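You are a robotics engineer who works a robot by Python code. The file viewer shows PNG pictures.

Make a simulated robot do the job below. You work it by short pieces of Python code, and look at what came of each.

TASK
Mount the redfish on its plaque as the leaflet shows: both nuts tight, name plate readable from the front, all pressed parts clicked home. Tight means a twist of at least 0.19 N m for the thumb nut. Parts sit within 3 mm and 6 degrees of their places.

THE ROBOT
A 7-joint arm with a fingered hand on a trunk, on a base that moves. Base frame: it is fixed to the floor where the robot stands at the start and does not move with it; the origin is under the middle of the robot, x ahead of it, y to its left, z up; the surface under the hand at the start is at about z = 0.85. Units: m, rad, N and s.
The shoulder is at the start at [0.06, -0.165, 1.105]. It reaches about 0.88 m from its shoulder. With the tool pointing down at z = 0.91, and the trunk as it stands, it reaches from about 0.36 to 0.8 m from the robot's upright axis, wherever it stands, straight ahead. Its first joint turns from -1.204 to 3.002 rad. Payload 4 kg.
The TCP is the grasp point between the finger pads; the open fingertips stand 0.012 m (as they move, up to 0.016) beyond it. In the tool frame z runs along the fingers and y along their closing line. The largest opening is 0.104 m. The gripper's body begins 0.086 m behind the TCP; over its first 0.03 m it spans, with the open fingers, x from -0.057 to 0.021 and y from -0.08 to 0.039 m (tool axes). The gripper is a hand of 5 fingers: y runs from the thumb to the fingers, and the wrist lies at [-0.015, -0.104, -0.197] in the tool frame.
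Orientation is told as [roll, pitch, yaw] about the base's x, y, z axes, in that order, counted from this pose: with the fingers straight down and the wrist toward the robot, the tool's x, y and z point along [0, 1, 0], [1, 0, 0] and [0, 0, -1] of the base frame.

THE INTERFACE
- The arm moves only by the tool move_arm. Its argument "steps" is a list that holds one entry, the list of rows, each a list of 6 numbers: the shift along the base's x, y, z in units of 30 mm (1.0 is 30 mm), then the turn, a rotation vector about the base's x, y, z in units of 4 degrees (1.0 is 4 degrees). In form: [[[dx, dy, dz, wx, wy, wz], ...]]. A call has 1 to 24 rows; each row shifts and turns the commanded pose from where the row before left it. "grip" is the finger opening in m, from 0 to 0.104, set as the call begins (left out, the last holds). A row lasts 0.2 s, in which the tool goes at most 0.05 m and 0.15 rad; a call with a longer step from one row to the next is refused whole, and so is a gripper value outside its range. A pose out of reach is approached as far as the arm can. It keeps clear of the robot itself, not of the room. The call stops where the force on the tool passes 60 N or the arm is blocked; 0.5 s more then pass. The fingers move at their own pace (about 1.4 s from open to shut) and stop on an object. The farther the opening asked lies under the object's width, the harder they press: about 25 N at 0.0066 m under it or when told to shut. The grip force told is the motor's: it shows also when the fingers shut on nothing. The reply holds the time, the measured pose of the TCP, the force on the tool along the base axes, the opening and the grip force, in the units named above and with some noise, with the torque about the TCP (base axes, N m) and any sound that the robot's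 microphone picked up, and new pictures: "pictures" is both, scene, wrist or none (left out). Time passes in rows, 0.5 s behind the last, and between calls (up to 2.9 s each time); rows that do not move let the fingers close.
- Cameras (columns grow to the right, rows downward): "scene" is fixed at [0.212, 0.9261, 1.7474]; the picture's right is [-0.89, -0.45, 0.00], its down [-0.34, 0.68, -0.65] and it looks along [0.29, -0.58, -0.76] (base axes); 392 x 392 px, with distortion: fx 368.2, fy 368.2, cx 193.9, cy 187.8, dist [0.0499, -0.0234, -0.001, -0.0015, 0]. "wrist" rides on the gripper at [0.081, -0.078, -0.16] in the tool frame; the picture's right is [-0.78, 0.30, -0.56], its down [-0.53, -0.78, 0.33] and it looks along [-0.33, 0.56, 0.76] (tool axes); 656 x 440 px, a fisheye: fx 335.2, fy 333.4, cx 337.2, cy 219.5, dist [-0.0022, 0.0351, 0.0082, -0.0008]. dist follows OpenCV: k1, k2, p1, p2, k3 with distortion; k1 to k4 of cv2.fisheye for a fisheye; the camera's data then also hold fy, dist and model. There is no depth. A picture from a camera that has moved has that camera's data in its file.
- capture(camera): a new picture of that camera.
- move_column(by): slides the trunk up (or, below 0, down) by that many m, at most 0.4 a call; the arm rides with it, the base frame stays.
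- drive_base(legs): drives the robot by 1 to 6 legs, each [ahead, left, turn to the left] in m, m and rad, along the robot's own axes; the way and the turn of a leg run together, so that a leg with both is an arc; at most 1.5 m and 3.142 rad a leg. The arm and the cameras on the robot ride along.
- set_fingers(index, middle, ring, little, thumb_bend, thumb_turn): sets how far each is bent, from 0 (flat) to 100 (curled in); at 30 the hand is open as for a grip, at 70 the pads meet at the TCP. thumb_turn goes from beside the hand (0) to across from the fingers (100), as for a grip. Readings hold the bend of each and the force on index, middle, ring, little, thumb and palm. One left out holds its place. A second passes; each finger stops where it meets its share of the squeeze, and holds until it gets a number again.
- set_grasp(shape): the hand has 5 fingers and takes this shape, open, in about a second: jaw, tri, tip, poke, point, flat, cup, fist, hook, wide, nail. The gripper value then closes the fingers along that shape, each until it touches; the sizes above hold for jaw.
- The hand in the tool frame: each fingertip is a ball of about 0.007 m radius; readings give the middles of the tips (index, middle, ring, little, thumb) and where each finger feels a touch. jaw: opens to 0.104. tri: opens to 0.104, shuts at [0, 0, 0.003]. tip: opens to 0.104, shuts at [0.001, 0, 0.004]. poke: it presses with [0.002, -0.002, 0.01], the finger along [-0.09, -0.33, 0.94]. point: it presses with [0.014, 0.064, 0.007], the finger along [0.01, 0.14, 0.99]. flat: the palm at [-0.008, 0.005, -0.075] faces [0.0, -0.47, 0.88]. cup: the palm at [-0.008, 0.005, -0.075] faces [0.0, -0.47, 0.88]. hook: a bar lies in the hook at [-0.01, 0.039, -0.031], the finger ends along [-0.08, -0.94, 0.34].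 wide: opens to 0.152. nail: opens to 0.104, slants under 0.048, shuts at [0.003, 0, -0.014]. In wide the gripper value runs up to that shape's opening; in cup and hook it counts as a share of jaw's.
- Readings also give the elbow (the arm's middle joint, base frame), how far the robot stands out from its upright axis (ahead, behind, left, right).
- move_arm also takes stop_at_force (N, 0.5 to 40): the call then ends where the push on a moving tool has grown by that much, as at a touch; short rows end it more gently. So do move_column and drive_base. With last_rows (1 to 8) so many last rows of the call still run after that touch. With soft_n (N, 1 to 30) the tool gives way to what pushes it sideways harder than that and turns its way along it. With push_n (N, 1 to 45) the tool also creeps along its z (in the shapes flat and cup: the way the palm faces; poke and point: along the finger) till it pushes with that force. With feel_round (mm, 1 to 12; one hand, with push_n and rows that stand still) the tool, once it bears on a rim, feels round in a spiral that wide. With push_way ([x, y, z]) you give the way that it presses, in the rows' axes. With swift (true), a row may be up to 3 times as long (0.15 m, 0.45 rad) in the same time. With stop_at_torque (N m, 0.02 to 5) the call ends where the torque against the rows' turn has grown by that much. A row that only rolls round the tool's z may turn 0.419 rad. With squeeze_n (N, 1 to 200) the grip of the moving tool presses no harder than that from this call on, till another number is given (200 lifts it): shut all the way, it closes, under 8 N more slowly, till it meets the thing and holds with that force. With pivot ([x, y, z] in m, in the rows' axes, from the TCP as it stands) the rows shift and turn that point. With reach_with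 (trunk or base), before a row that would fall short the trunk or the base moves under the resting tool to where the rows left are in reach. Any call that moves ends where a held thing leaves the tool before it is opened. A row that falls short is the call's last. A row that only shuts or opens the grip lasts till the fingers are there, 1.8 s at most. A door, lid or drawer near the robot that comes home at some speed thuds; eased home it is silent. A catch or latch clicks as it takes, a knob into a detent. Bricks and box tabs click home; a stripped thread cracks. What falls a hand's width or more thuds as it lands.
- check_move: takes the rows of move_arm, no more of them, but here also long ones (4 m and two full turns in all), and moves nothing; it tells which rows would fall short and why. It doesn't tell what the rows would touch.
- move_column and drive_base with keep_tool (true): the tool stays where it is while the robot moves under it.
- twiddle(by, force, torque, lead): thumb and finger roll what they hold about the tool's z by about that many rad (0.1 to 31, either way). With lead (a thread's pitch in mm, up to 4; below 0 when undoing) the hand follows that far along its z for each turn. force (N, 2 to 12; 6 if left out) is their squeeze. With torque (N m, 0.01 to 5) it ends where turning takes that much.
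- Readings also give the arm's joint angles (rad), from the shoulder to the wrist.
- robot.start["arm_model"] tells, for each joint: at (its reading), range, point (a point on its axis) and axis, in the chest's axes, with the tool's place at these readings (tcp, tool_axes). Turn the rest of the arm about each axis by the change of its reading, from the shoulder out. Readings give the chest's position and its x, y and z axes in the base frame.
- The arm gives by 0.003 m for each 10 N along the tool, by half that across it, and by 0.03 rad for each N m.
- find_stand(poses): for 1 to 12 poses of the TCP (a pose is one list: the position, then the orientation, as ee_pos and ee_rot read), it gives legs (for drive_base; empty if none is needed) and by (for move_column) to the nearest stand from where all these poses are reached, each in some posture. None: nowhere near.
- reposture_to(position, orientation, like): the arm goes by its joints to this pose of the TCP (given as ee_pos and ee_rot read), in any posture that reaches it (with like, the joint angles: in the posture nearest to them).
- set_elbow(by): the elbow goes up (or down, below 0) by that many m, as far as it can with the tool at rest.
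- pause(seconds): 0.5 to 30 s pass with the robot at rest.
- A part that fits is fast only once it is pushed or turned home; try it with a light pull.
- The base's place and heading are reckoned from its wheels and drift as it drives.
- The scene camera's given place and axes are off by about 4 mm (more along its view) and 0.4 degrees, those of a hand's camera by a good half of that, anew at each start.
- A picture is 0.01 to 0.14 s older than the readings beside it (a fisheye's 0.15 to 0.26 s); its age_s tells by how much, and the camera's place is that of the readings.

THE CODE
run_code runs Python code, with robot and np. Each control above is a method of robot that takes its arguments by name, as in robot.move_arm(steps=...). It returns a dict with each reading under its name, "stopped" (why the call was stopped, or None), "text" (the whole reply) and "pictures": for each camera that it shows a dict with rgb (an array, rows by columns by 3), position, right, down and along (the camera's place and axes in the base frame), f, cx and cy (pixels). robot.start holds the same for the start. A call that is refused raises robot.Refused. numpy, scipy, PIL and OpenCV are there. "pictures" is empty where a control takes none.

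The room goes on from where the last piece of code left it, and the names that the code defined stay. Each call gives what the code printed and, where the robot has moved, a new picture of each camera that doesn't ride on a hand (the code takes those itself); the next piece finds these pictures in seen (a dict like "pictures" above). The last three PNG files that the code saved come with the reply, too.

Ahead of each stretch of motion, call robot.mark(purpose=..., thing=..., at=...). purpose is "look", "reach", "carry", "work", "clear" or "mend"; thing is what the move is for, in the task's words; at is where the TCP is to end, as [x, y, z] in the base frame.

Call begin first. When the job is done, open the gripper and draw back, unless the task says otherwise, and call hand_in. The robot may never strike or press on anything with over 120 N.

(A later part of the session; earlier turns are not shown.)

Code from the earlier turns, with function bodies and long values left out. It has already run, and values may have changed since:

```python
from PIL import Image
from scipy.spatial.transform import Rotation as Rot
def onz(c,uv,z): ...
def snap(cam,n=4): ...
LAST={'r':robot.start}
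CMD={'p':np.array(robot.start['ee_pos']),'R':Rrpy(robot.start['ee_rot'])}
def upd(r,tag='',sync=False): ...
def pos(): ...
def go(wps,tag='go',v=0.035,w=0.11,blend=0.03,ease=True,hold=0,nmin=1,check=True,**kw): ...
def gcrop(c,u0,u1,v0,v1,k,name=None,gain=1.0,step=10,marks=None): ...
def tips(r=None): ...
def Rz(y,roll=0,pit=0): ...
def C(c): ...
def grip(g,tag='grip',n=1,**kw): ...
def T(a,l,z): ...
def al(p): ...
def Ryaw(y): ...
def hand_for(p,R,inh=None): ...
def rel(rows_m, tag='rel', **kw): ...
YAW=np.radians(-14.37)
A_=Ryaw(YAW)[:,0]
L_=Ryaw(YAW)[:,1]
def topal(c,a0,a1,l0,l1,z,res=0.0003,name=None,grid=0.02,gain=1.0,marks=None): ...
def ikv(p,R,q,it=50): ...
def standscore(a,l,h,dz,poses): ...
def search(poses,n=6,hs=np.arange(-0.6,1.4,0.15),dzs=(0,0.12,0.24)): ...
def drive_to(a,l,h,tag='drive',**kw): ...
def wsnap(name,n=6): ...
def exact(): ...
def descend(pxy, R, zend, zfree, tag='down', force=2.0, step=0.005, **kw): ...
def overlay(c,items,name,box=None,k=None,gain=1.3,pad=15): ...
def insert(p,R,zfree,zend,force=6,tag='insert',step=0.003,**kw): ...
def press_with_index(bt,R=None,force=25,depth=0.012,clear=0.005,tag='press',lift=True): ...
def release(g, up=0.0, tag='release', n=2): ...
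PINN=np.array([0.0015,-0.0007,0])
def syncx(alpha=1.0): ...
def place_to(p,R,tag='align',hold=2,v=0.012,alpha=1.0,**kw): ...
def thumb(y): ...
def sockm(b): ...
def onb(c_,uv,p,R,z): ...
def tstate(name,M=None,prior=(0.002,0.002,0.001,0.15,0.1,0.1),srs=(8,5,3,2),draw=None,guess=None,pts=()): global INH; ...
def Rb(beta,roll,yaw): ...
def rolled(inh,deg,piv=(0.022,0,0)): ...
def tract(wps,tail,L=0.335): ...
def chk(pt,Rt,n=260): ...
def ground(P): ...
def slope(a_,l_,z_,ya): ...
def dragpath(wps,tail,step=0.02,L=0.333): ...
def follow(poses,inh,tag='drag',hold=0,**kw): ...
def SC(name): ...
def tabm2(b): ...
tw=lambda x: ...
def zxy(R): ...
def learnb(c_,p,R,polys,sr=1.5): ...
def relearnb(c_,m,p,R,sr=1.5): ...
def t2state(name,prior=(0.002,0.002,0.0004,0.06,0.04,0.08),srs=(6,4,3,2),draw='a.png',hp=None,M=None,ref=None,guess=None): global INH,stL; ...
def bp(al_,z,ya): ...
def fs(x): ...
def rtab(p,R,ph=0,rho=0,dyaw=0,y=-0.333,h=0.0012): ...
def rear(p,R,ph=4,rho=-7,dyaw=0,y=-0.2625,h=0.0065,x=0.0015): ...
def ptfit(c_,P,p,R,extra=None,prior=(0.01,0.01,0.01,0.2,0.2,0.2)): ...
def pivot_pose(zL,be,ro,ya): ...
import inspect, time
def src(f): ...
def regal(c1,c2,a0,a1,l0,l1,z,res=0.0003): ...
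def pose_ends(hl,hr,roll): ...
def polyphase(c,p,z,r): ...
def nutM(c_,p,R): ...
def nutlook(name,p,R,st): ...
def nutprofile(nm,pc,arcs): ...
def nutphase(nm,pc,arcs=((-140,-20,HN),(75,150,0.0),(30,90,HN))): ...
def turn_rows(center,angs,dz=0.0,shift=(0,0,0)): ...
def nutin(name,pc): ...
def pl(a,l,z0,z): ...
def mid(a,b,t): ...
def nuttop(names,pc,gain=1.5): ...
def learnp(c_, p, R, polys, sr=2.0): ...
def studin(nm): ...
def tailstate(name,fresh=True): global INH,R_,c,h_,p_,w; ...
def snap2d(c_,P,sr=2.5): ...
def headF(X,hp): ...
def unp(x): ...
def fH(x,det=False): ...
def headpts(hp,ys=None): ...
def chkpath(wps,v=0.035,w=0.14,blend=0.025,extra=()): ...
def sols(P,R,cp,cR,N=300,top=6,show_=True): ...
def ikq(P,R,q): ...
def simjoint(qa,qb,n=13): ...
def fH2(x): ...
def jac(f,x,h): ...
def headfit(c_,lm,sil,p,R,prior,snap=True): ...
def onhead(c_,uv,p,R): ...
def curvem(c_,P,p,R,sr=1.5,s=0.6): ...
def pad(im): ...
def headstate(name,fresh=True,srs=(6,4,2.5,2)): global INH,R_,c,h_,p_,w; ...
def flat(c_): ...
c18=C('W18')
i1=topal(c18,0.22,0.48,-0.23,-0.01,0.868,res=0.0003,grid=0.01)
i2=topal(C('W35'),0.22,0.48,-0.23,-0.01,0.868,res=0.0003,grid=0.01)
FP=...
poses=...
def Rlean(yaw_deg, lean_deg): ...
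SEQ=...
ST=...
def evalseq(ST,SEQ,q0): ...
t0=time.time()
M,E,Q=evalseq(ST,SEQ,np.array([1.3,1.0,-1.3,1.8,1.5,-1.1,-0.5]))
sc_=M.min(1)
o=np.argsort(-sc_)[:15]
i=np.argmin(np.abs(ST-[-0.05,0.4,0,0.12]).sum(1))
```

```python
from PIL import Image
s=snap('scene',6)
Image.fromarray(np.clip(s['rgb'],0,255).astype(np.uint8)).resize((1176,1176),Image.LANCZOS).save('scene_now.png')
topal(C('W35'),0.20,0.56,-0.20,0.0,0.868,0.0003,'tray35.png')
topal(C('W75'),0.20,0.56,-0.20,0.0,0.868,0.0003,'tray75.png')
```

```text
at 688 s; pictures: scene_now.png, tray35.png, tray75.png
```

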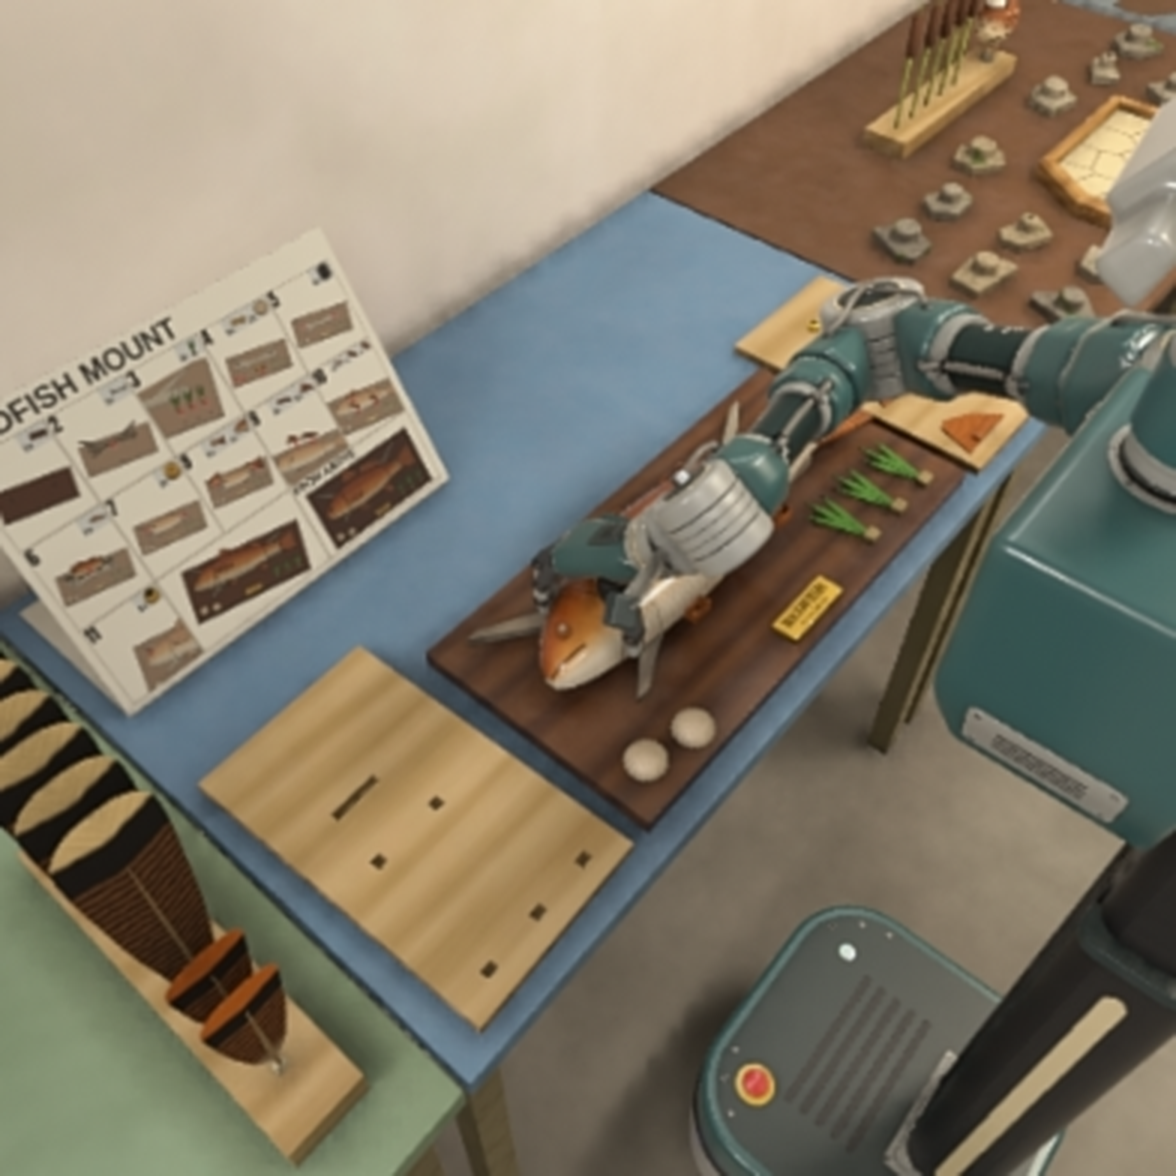

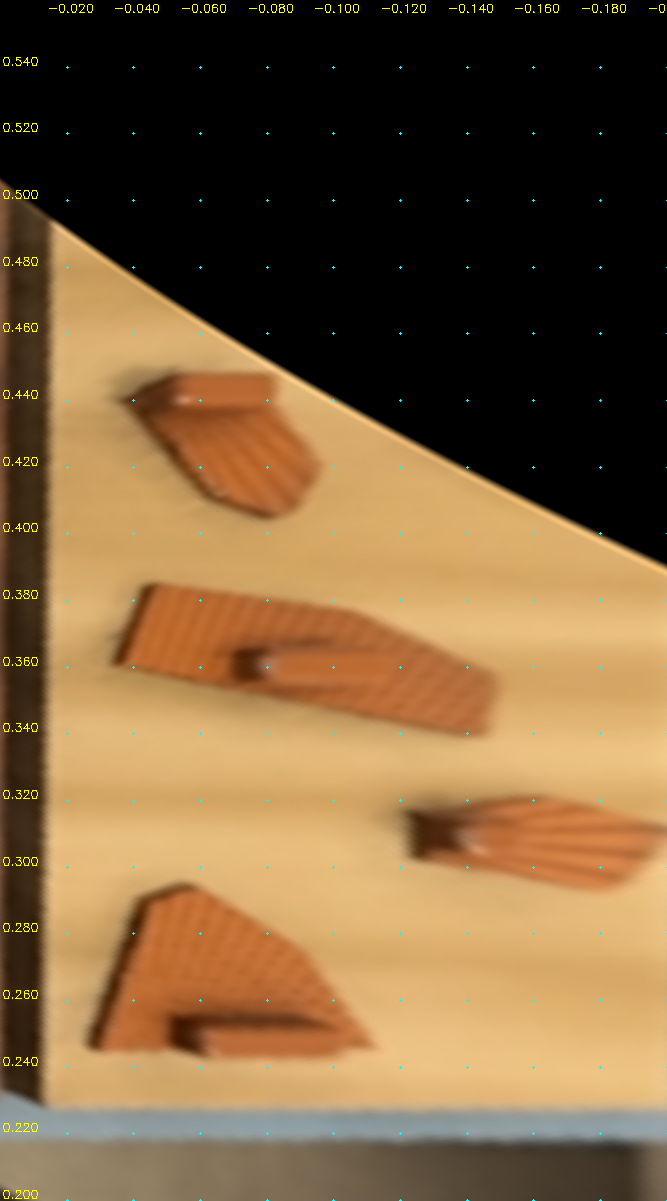

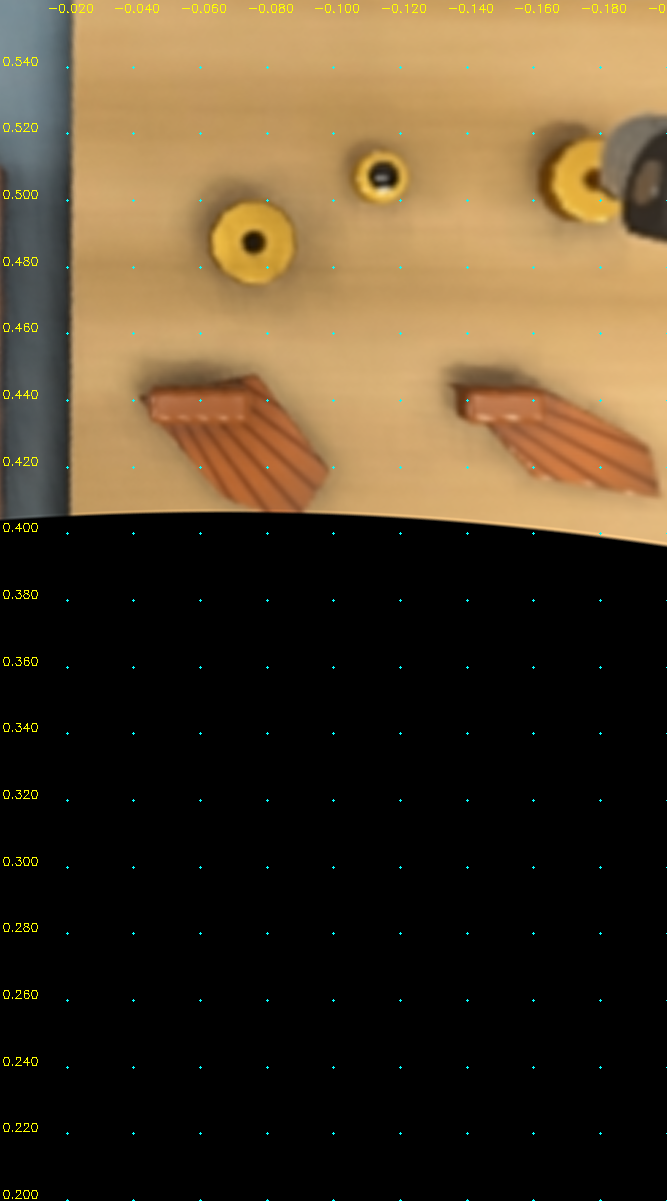

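```python
p=pos()
robot.mark(purpose='clear',thing='head',at=[float(p[0]),float(p[1]),1.0])
syncx(0.0)
r=rel([(0,0,-0.001),(0,0,0),(0,0,0),(0,0,0)],tag='open',grip=0.104)
print(r['text'][:900])
```

```text
open t=689.7 pos [0.4959, 0.3509, 0.9175] rot [-0.011, -0.016, -0.152] F [-0.2, 0.7, 0.4] M [-0.02, 0.02, 0.02] w 0.0977 gf 0.1 ff [0.0, 0.0, 0.1, 0.2, 0.0, 0.0] 
   | mean force: [0.36, 0.27, -0.47] | joints allow a turn about the tool's z of: [1.396, -4.363]
t: 689.7
ee_pos: [0.4959, 0.3509, 0.9175]
ee_rot: [-0.011, -0.016, -0.152]
ft_force: [-0.2, 0.7, 0.4]
mean force: [0.36, 0.27, -0.47]
moment: [-0.02, 0.02, 0.02]
gripper_width: 0.0977
finger_force: 0.1
shape: tri
bend: [31.0, 30.0, 98.0, 98.0, 33.0, 97.0]
finger forces: [0.0, 0.0, 0.1, 0.2, 0.0, 0.0]
fingertips: [[0.0089, 0.0569, 0.0029], [-0.0081, 0.059, 0.0045], [-0.0246, -0.0066, -0.0593], [-0.0361, -0.0076, -0.064], [0.001, -0.0595, 0.0019]]
joint angles: [1.112, 0.34, -1.517, 2.112, 0.473, -1.724, 1.534]
elbow: [0.3392, 0.0401, 1.082]
joints allow a turn about the tool's z of: [1.396, -4.363]
trunk travel left (down, up): [-0.72, 0.19]
robot x, y, heading: [0.0592, 0.3798, -0.244]
stands out: [0.506, 0.24, 0.24, 0.32]
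chest position: [0.0621, 0.3761, 1.2256]
chest axes: [[0.97, -0.2429, -0.0024], [0.2429, 0.97, 0.0013], [0.002, -0.0018, 1.0]]
at 690 s; pictures: scene
```

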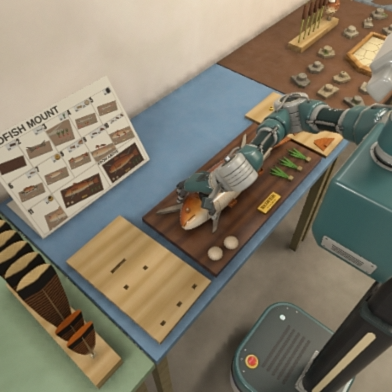

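```python
syncx(1.0); p=CMD['p'].copy()
go([(np.r_[p[:2],0.96],None),(np.r_[p[:2],0.995]-0.0*A_,None)],tag='rise',v=0.025,hold=1)
c=wsnap('W174')
Image.fromarray(np.clip(c['rgb'],0,255).astype(np.uint8)).resize((1312,880),Image.LANCZOS).save('w.png')
ST=[(-0.15,0.15,0.3,0.12),(-0.1,0.2,0.15,0.12),(-0.12,0.17,0.2,0.12),(-0.13,0.15,0.25,0.12),(-0.1,0.15,0.3,0.12),(-0.12,0.18,0.0,0.12),(-0.12,0.2,0.1,0.12)]
q0=np.array(LAST['r']['joint angles'])
M,E,Q=evalseq(ST,SEQ,q0)
np.set_printoptions(linewidth=200)
for s_,m,e in zip(ST,M,E): print(s_,m.min().round(2),m.round(2),e.min().round(3))
print(Q[0].round(2))
```

```text
rise t=691.2 pos [0.4956, 0.3489, 0.9946] rot [-0.012, -0.016, -0.152] F [0.2, -0.7, 0.1] M [-0.01, 0.0, 0.0] w 0.1035 gf 0.1 ff [0.0, 0.0, 0.0, 0.1, 0.0, 0.0] 
   | joints allow a turn about the tool's z of: [1.396, -4.363]
   err [ 0.7 -1.3 -0.4] [-0.04 -0.03  0.06]
(-0.15, 0.15, 0.3, 0.12) 0.4 [0.63 0.79 0.68 0.77 0.64 0.79 0.4  0.77 0.52 0.59 0.8  0.65 0.58 0.57 0.72 0.57 0.77 0.59 0.49 0.79 0.51 0.91 0.51] 1.085
(-0.1, 0.2, 0.15, 0.12) 0.36 [0.68 0.77 0.88 0.68 0.64 0.68 0.68 0.67 0.58 0.49 0.79 0.54 0.62 0.47 0.55 0.46 0.77 0.5  0.36 0.7  0.58 0.77 0.5 ] 1.08
(-0.12, 0.17, 0.2, 0.12) 0.42 [0.68 0.79 0.79 0.71 0.63 0.73 0.54 0.71 0.59 0.53 0.75 0.59 0.63 0.51 0.65 0.51 0.79 0.53 0.42 0.73 0.58 0.84 0.47] 1.086
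(-0.13, 0.15, 0.25, 0.12) 0.45 [0.67 0.81 0.75 0.72 0.61 0.74 0.48 0.72 0.57 0.54 0.75 0.6  0.61 0.52 0.69 0.53 0.8  0.54 0.45 0.73 0.6  0.86 0.46] 1.086
(-0.1, 0.15, 0.3, 0.12) 0.32 [0.61 0.8  0.95 0.58 0.51 0.6  0.72 0.57 0.5  0.41 0.83 0.46 0.47 0.38 0.57 0.39 0.74 0.4  0.32 0.59 0.73 0.7  0.54] 1.066
(-0.12, 0.18, 0.0, 0.12) 0.22 [0.69 0.73 0.6  0.82 0.72 0.83 0.29 0.84 0.76 0.65 0.53 0.71 0.76 0.62 0.65 0.63 0.85 0.65 0.53 0.85 0.38 0.98 0.22] 1.113
(-0.12, 0.2, 0.1, 0.12) 0.41 [0.71 0.73 0.73 0.78 0.72 0.79 0.49 0.78 0.65 0.59 0.71 0.65 0.69 0.57 0.65 0.56 0.79 0.6  0.46 0.81 0.41 0.89 0.42] 1.097
[[ 0.98  1.35 -1.37  1.41  2.23 -1.18 -1.43]
 [ 1.21  1.07 -1.32  1.49  2.03 -1.22 -0.95]
 [ 1.24  0.6  -1.36  1.13  1.92 -1.14 -0.86]
 [ 1.16  1.18 -1.32  1.74  1.99 -1.12 -0.83]
 [ 0.86  1.6  -1.42  1.86  2.22 -0.93 -1.38]
 [ 1.13  1.05 -1.25  1.72  1.9  -1.13 -0.71]
 [ 1.26  0.3  -1.29  0.85  1.82 -1.17 -0.84]
 [ 1.12  1.14 -1.24  1.74  1.84 -1.05 -0.83]
 [ 0.79  1.61 -1.34  1.65  2.34 -0.95 -1.68]
 [ 1.06  1.15 -1.14  1.92  1.75 -1.07 -0.64]
 [ 1.23  0.4  -1.27  1.42  1.46 -1.07 -0.36]
 [ 1.09  1.15 -1.17  1.87  1.59 -0.93 -0.75]
 [ 0.76  1.39 -1.13  1.3   2.28 -0.96 -1.84]
 [ 1.01  1.21 -1.16  1.95  1.55 -0.86 -0.73]
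 [ 1.08  0.5  -1.33  1.79  0.95 -1.   -0.09]
 [ 1.08  1.1  -1.23  1.94  1.45 -0.87 -0.6 ]
 [ 0.83  1.33 -1.18  1.49  2.1  -0.83 -1.57]
 [ 1.03  1.28 -1.2   1.93  1.65 -0.83 -0.85]
 [ 1.04  0.96 -1.32  2.03  1.14 -0.85 -0.29]
 [ 1.08  1.24 -1.22  1.73  1.74 -0.92 -0.58]
 [ 0.96  1.12 -1.15  0.96  2.09 -1.1  -1.35]
 [ 1.24  0.89 -1.32  1.6   1.55 -0.94 -0.3 ]
 [ 1.31  0.11 -1.45  1.14  1.23 -0.9   0.11]]
at 691 s; pictures: scene, w.png
```

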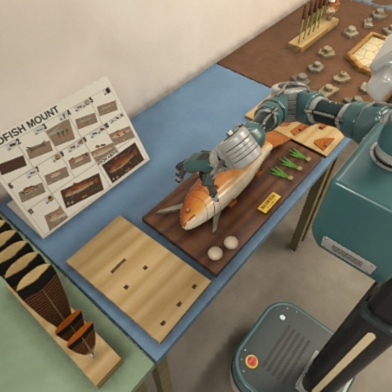

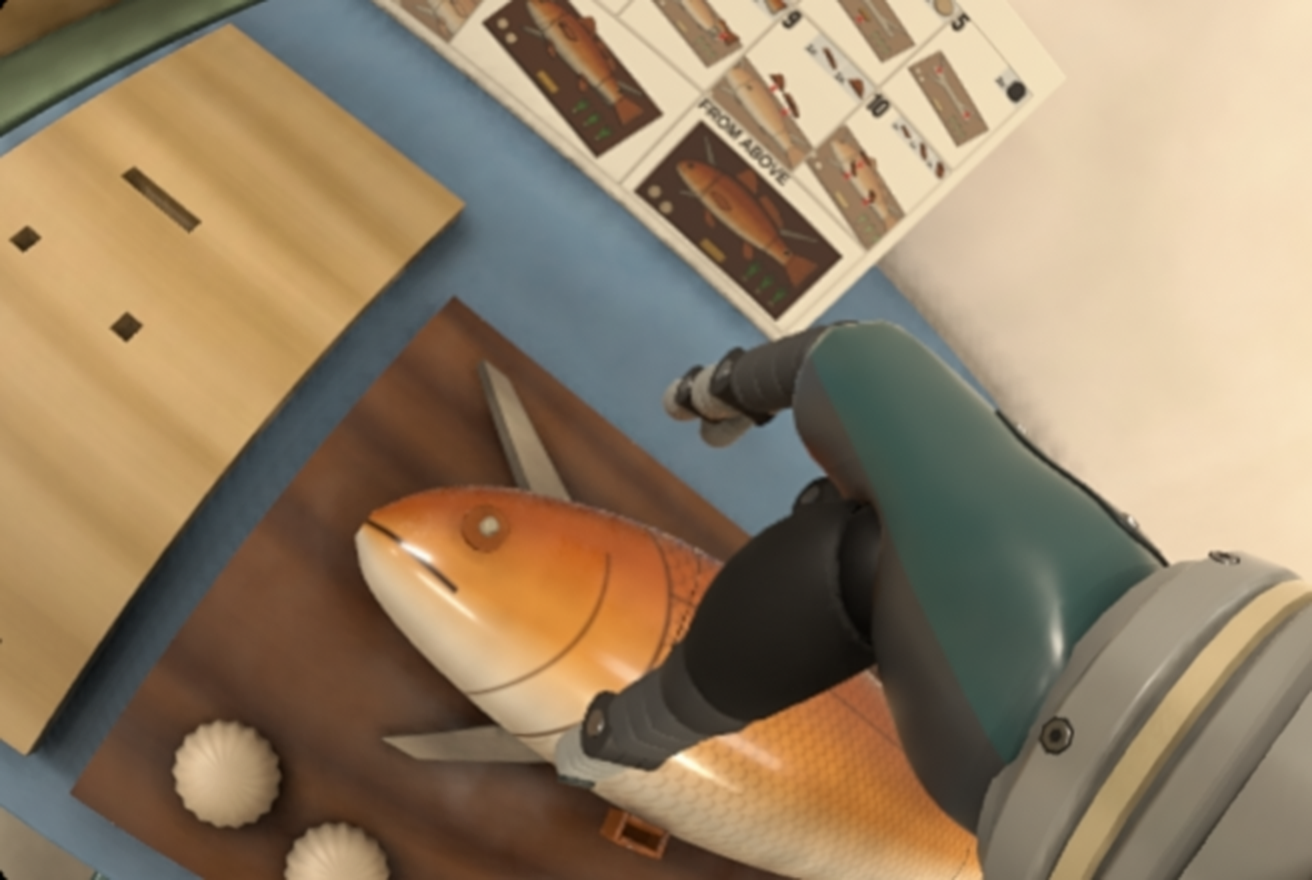

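```python
M,E,Q=evalseq([(-0.12,0.18,0.15,0.12)],SEQ,q0); print(M.round(2),E.min())
tp=T(0.36,-0.087,0.862)
robot.mark(purpose='reach',thing='long dorsal fin',at=[float(x) for x in tp])
r=drive_to(-0.12,0.18,0.15)
print(al(pos()))
c=wsnap('W175')
Image.fromarray(np.clip(c['rgb'],0,255).astype(np.uint8)).resize((1312,880),Image.LANCZOS).save('w.png')
```

```text
[[0.71 0.77 0.75 0.75 0.66 0.76 0.51 0.74 0.63 0.56 0.72 0.62 0.67 0.54 0.66 0.54 0.8  0.56 0.44 0.76 0.52 0.87 0.43]] 1.0924754342065408
leg [-0.0989 -0.1957] 0.14319618648841484 target [-0.0716  0.2042]
drive t=693.4 pos [0.3644, 0.2357, 0.9948] rot [-0.011, -0.015, -0.014] F [-0.4, 0.2, 0.5] M [-0.01, 0.04, 0.01] w 0.1035 gf 0.0 ff [0.1, 0.1, 0.0, 0.0, 0.0, 0.0] 
[-0.0736, 0.2018, -0.104] [-0.0692, 0.2037, 1.2245]
[0.2945 0.3188 0.9948]
at 693 s; pictures: scene, w.png
```

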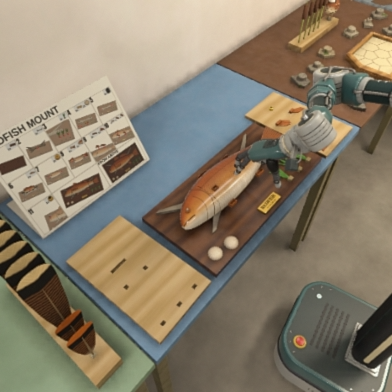

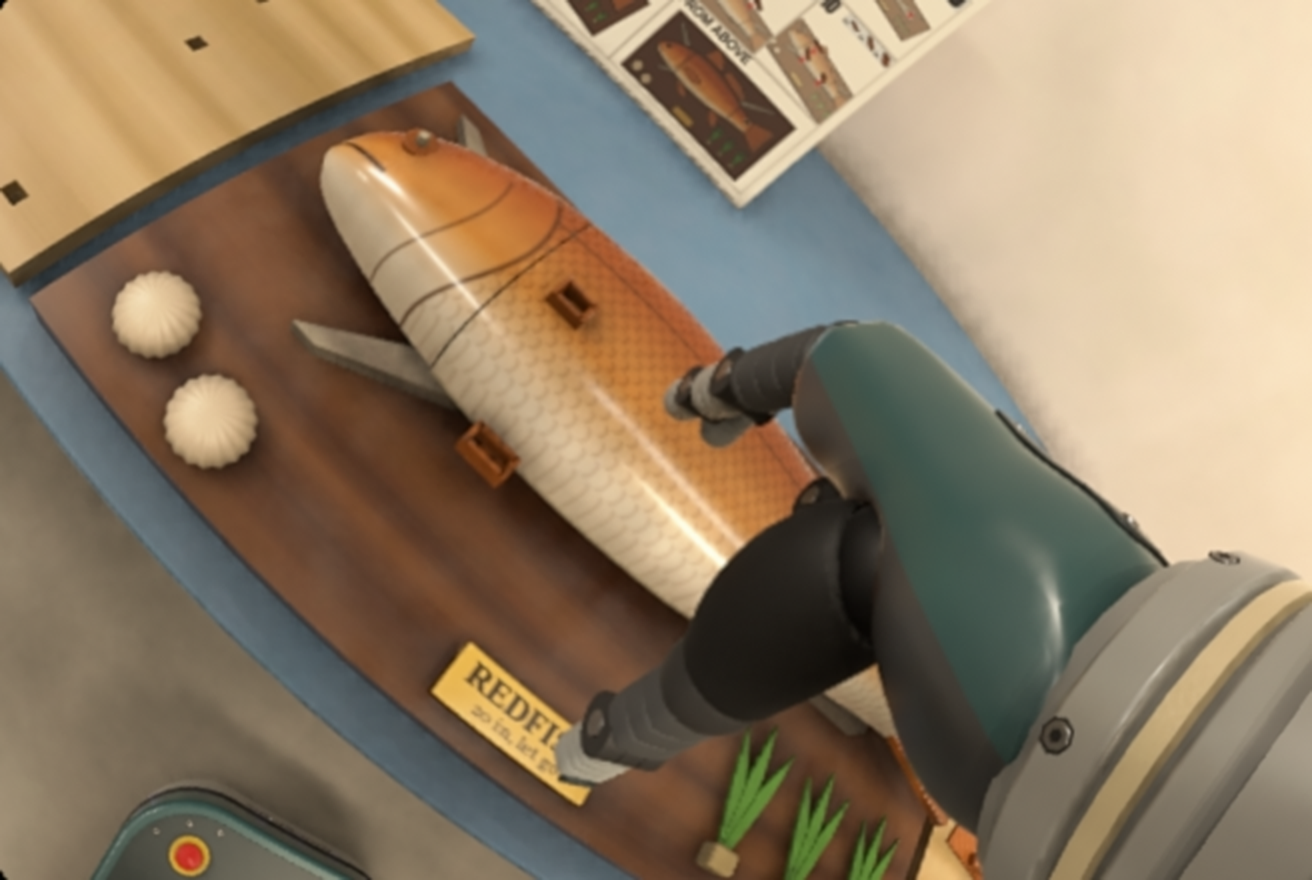

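```python
topal(C('W174'),0.20,0.54,0.28,0.60,0.871,0.0004,'a.png')
topal(C('W175'),0.20,0.54,0.0,0.60,0.871,0.0005,'b.png')
for nm,pts_ in (('W174',[(454,296),(72,793)]),('W175',[(451,82),(32,298)])):
    for u in pts_: print(nm,al(onz(C(nm),(u[0]/2-0.25,u[1]/2-0.25),0.871)).round(4))
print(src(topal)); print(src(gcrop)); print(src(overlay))
```

```text
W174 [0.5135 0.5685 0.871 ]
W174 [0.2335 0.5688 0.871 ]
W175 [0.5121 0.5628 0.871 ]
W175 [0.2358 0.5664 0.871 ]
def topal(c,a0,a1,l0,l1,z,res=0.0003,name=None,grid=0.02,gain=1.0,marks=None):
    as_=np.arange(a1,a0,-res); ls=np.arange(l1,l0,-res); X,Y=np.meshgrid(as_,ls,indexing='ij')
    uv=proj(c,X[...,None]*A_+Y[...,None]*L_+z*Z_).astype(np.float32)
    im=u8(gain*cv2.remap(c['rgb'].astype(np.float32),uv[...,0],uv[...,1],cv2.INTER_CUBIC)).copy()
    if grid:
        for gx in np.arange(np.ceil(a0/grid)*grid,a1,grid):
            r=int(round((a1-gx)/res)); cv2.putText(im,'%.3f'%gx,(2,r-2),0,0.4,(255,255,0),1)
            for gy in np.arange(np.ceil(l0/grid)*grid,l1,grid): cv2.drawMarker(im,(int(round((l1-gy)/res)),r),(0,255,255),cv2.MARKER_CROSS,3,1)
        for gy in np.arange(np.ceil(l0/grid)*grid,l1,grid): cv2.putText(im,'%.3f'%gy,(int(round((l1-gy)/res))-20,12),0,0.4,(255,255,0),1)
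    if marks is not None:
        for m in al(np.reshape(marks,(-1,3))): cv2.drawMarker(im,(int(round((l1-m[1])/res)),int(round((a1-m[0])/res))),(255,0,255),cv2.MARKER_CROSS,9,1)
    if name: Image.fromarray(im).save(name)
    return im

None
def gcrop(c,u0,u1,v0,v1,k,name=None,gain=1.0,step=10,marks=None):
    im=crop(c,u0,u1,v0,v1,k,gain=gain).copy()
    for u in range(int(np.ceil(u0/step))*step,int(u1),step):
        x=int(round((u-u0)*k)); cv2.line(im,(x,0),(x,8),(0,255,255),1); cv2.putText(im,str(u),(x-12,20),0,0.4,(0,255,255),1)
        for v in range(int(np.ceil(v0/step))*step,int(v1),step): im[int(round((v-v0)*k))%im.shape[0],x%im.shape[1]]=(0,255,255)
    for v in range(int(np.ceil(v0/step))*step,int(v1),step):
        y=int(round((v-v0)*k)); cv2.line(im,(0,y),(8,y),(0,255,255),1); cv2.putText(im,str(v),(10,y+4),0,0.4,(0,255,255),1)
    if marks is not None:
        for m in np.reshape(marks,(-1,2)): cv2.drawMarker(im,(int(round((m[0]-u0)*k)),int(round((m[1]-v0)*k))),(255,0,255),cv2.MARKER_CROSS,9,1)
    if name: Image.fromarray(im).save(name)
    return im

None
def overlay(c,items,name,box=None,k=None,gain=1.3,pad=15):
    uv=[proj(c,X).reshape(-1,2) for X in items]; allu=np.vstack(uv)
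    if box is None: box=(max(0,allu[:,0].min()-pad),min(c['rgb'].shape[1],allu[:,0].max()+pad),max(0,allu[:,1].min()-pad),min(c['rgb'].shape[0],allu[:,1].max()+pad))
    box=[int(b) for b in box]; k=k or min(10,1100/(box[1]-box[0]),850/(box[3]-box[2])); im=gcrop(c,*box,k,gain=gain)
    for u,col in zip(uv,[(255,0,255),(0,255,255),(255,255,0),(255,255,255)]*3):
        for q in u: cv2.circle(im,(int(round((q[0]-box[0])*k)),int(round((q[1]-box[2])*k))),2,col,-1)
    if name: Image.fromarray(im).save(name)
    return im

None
at 693 s; pictures: a.png, b.png
```

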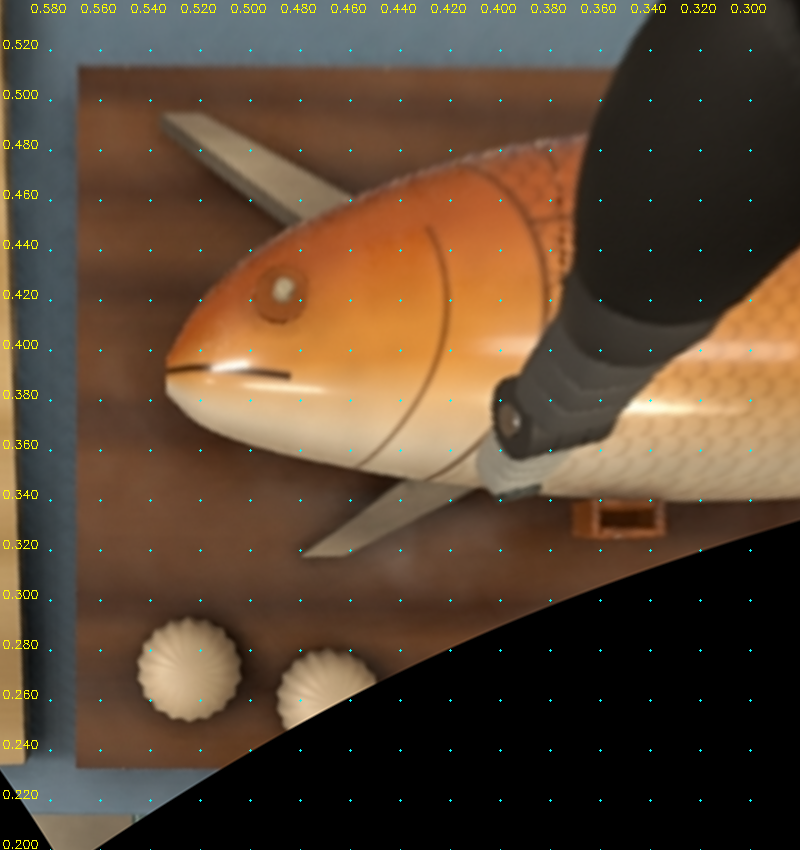

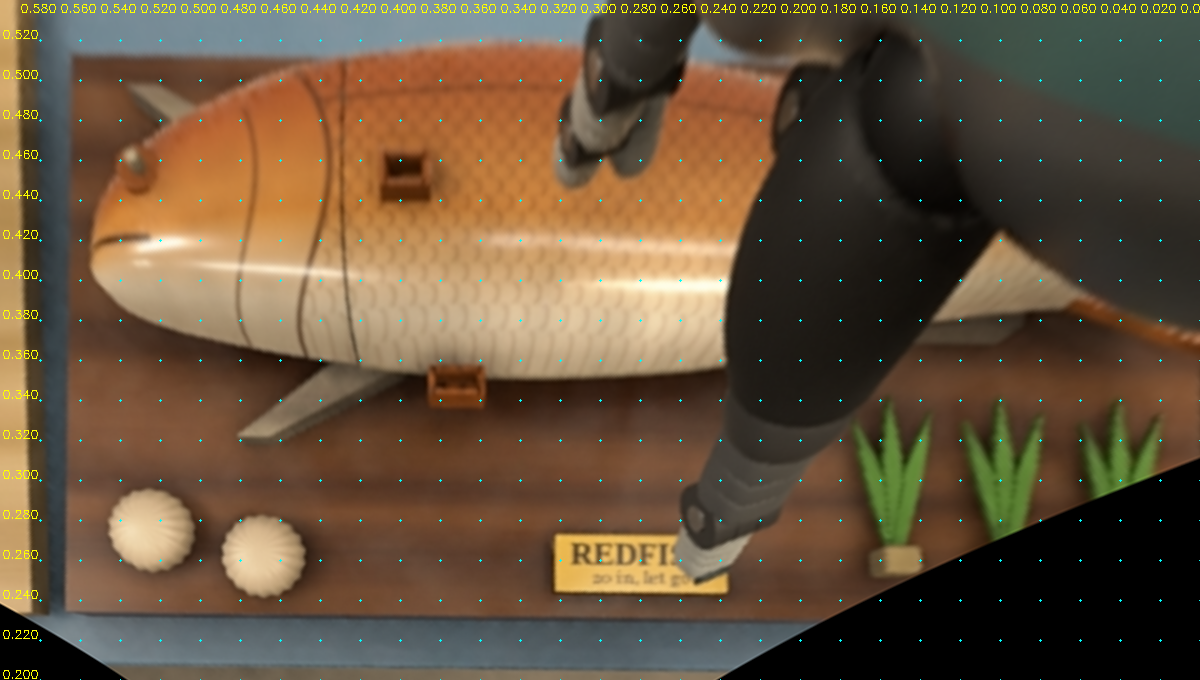

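```python
def oc(a,l,z):
    # previous odometry -> present one
    th=np.radians(-0.73); d=np.array([a-0.2335,l-0.5688]); return T(0.2358+np.cos(th)*d[0]-np.sin(th)*d[1],0.5664+np.sin(th)*d[0]+np.cos(th)*d[1],z)
print(al(oc(0.36,-0.087,0.862)))
upd(robot.set_grasp(shape='nail'),'nail'); syncx()
Rd=Rlean(89.3,10)
tp=oc(0.36,-0.087,0.935)
wp=[(T(0.34,0.08,0.99),Rlean(65,6)),(tp,Rd)]
print(chkpath(wp,v=0.035,w=0.13))
go(wp,tag='to d2',v=0.035,w=0.13,hold=2,grip=0.046)
c=wsnap('W176')
Image.fromarray(np.clip(c['rgb'],0,255).astype(np.uint8)).resize((1312,880),Image.LANCZOS).save('w.png')
topal(c,0.20,0.54,-0.22,0.0,0.868,0.0003,'a.png')
```

```text
[ 0.3539 -0.091   0.862 ]
nail t=694.3 pos [0.3643, 0.2361, 0.9947] rot [-0.013, -0.015, -0.013] F [0.5, -0.1, 0.2] M [-0.02, -0.01, 0.02] w 0.1017 gf 0.1 ff [0.0, 0.0, 0.1, 0.0, 0.0, 0.0] 
(14, 'every row is in reach')
to d2 t=697.5 pos [0.323, -0.1765, 0.9316] rot [0.171, -0.005, 1.306] F [0.2, 0.7, 0.2] M [-0.03, 0.05, 0.01] w 0.0465 gf 0.0 ff [0.0, 0.1, 0.1, 0.1, 0.0, 0.0] 
   | mean force: [-0.25, -0.29, 0.32] | joints allow a turn about the tool's z of: [3.84, -2.094]
   err [ 2.7 -0.5 -3.4] [ 0.34 -0.3  -0.11]
at 698 s; pictures: scene, w.png, a.png
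```

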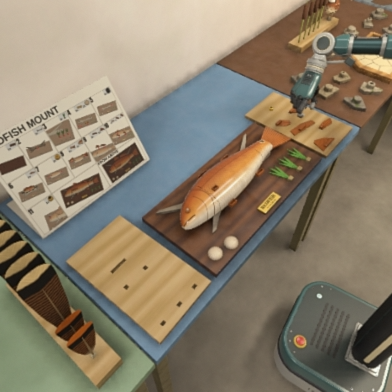

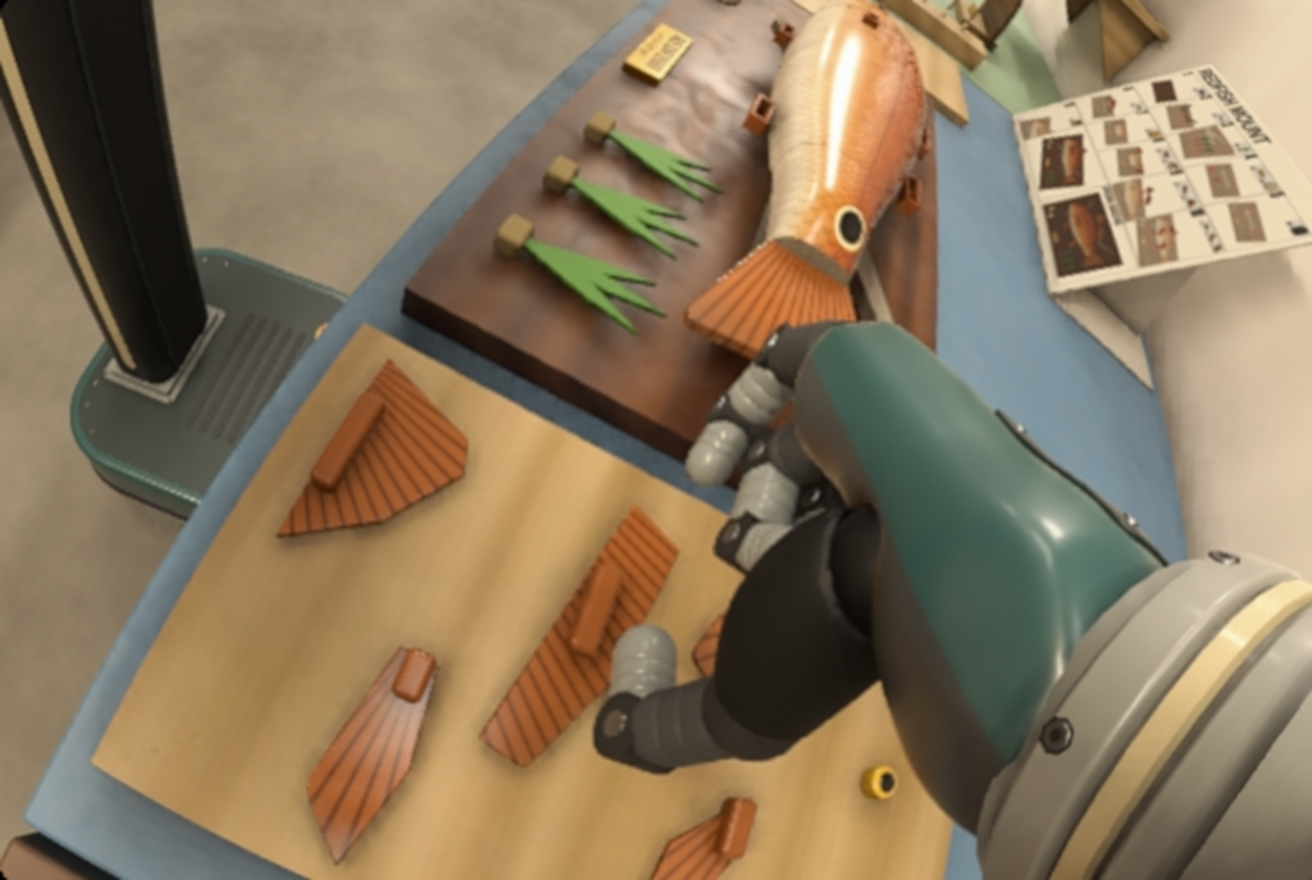

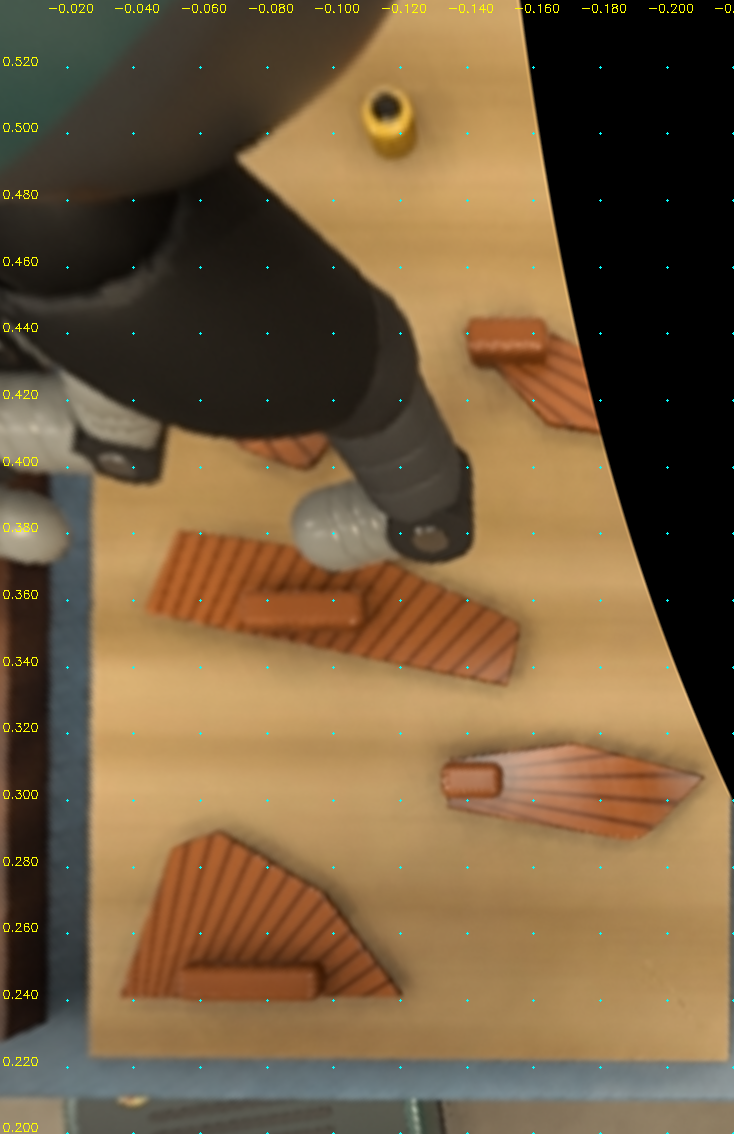

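```python
c=C('W176')
gcrop(c,235,345,245,390,7,'a.png',gain=1.3)
im1=topal(c,0.325,0.39,-0.165,-0.035,0.8765,0.00012,None,grid=0.01,gain=1.3)
im2=topal(c,0.325,0.39,-0.165,-0.035,0.868,0.00012,None,grid=0.01,gain=1.3)
Image.fromarray(np.vstack([im1,im2])).save('b.png')
print(al(np.array(c['position'])), al(tips()))
```

```text
[ 0.3055 -0.1682  1.1041] [[ 0.3583 -0.0615  0.9455]
 [ 0.3727 -0.0954  0.9766]
 [ 0.3904 -0.0988  0.9812]
 [ 0.4026 -0.1001  0.9868]
 [ 0.3575 -0.1215  0.9468]]
at 698 s; pictures: a.png, b.png
```

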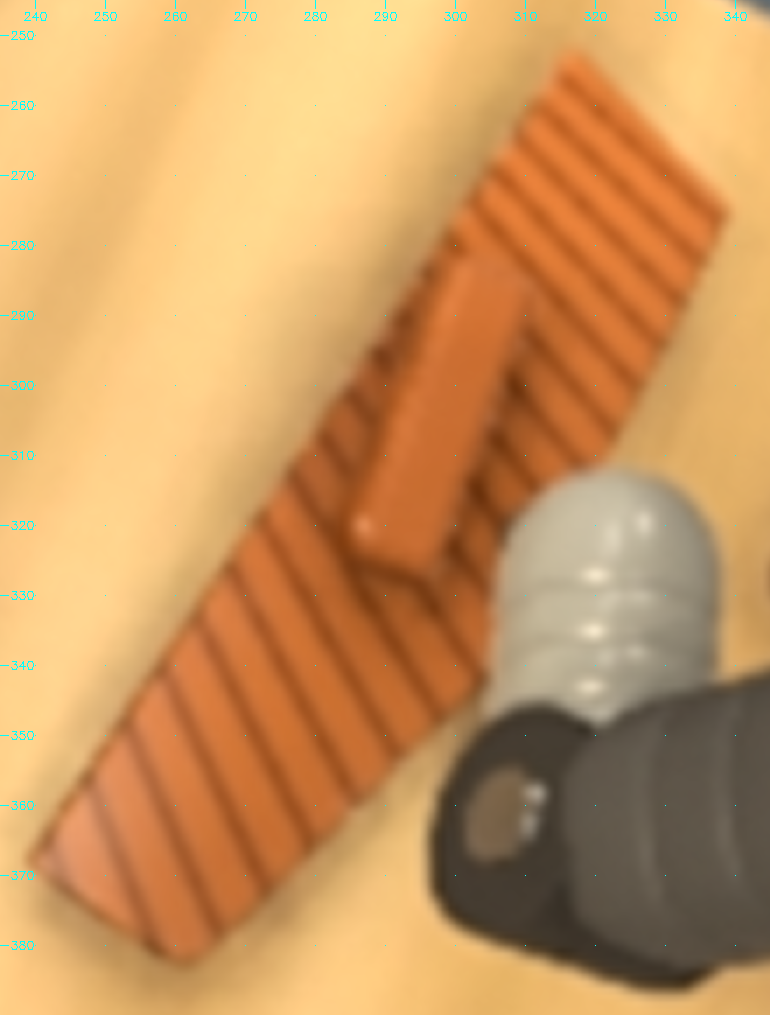

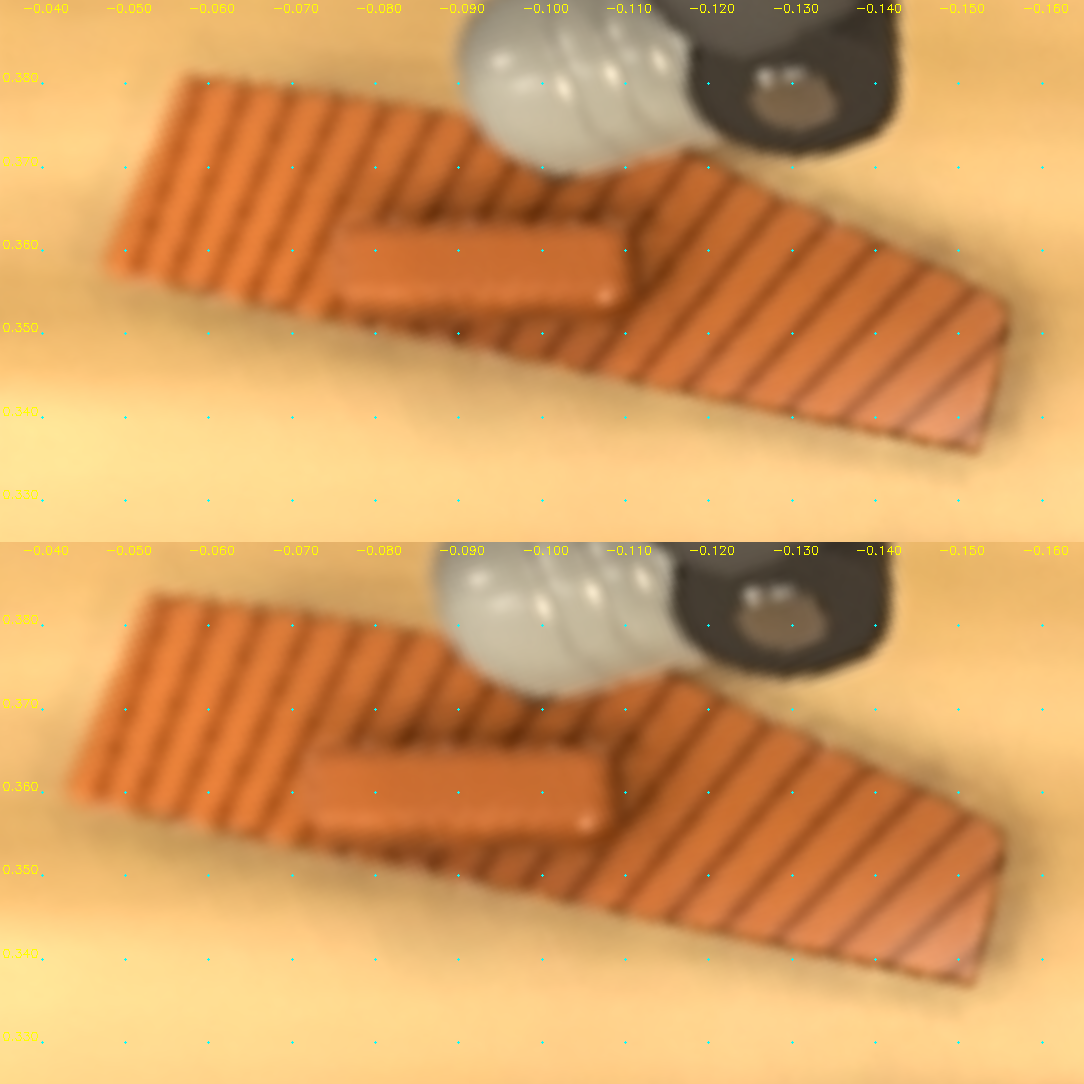

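```python
print(PINN)
def nail_tcp(P,R,dz=-0.011): return np.array(P)-R@np.array([PINN[0],PINN[1],dz])
Rd=Rlean(89.7,10); bar=T(0.3586,-0.0914,0.873)
tp=nail_tcp(bar,Rd); print(al(tp))
syncx(0.7)
go([(tp+[0,0,0.016],Rd)],tag='pre',v=0.02,hold=2,nmin=3)
c=wsnap('W177')
gcrop(c,230,400,200,400,5,'a.png',gain=1.3)
im1=topal(c,0.325,0.39,-0.165,-0.035,0.8765,0.00012,None,grid=0.01,gain=1.3)
im2=topal(c,0.325,0.39,-0.165,-0.035,0.868,0.00012,None,grid=0.01,gain=1.3)
Image.fromarray(np.vstack([im1,im2])).save('b.png')
print(al(tips())[[0,4]], al(exact()[0]))
```

```text
[ 0.0015 -0.0007  0.    ]
[ 0.3582 -0.0907  0.8619]
pre t=699.4 pos [0.3257, -0.1766, 0.8797] rot [0.177, 0.001, 1.316] F [0.2, -0.5, 0.3] M [-0.02, 0.02, -0.02] w 0.0465 gf 0.0 ff [0.1, 0.0, 0.0, 0.0, 0.0, 0.0] 
   | mean force: [-0.08, -0.01, 0.05] | joints allow a turn about the tool's z of: [3.84, -1.92]
   err [1.2 0.2 1.8] [0.03 0.14 0.07]
[[ 0.3607 -0.0608  0.8935]
 [ 0.3605 -0.1208  0.895 ]] [ 0.3591 -0.0909  0.8803]
at 699 s; pictures: scene, a.png, b.png
```

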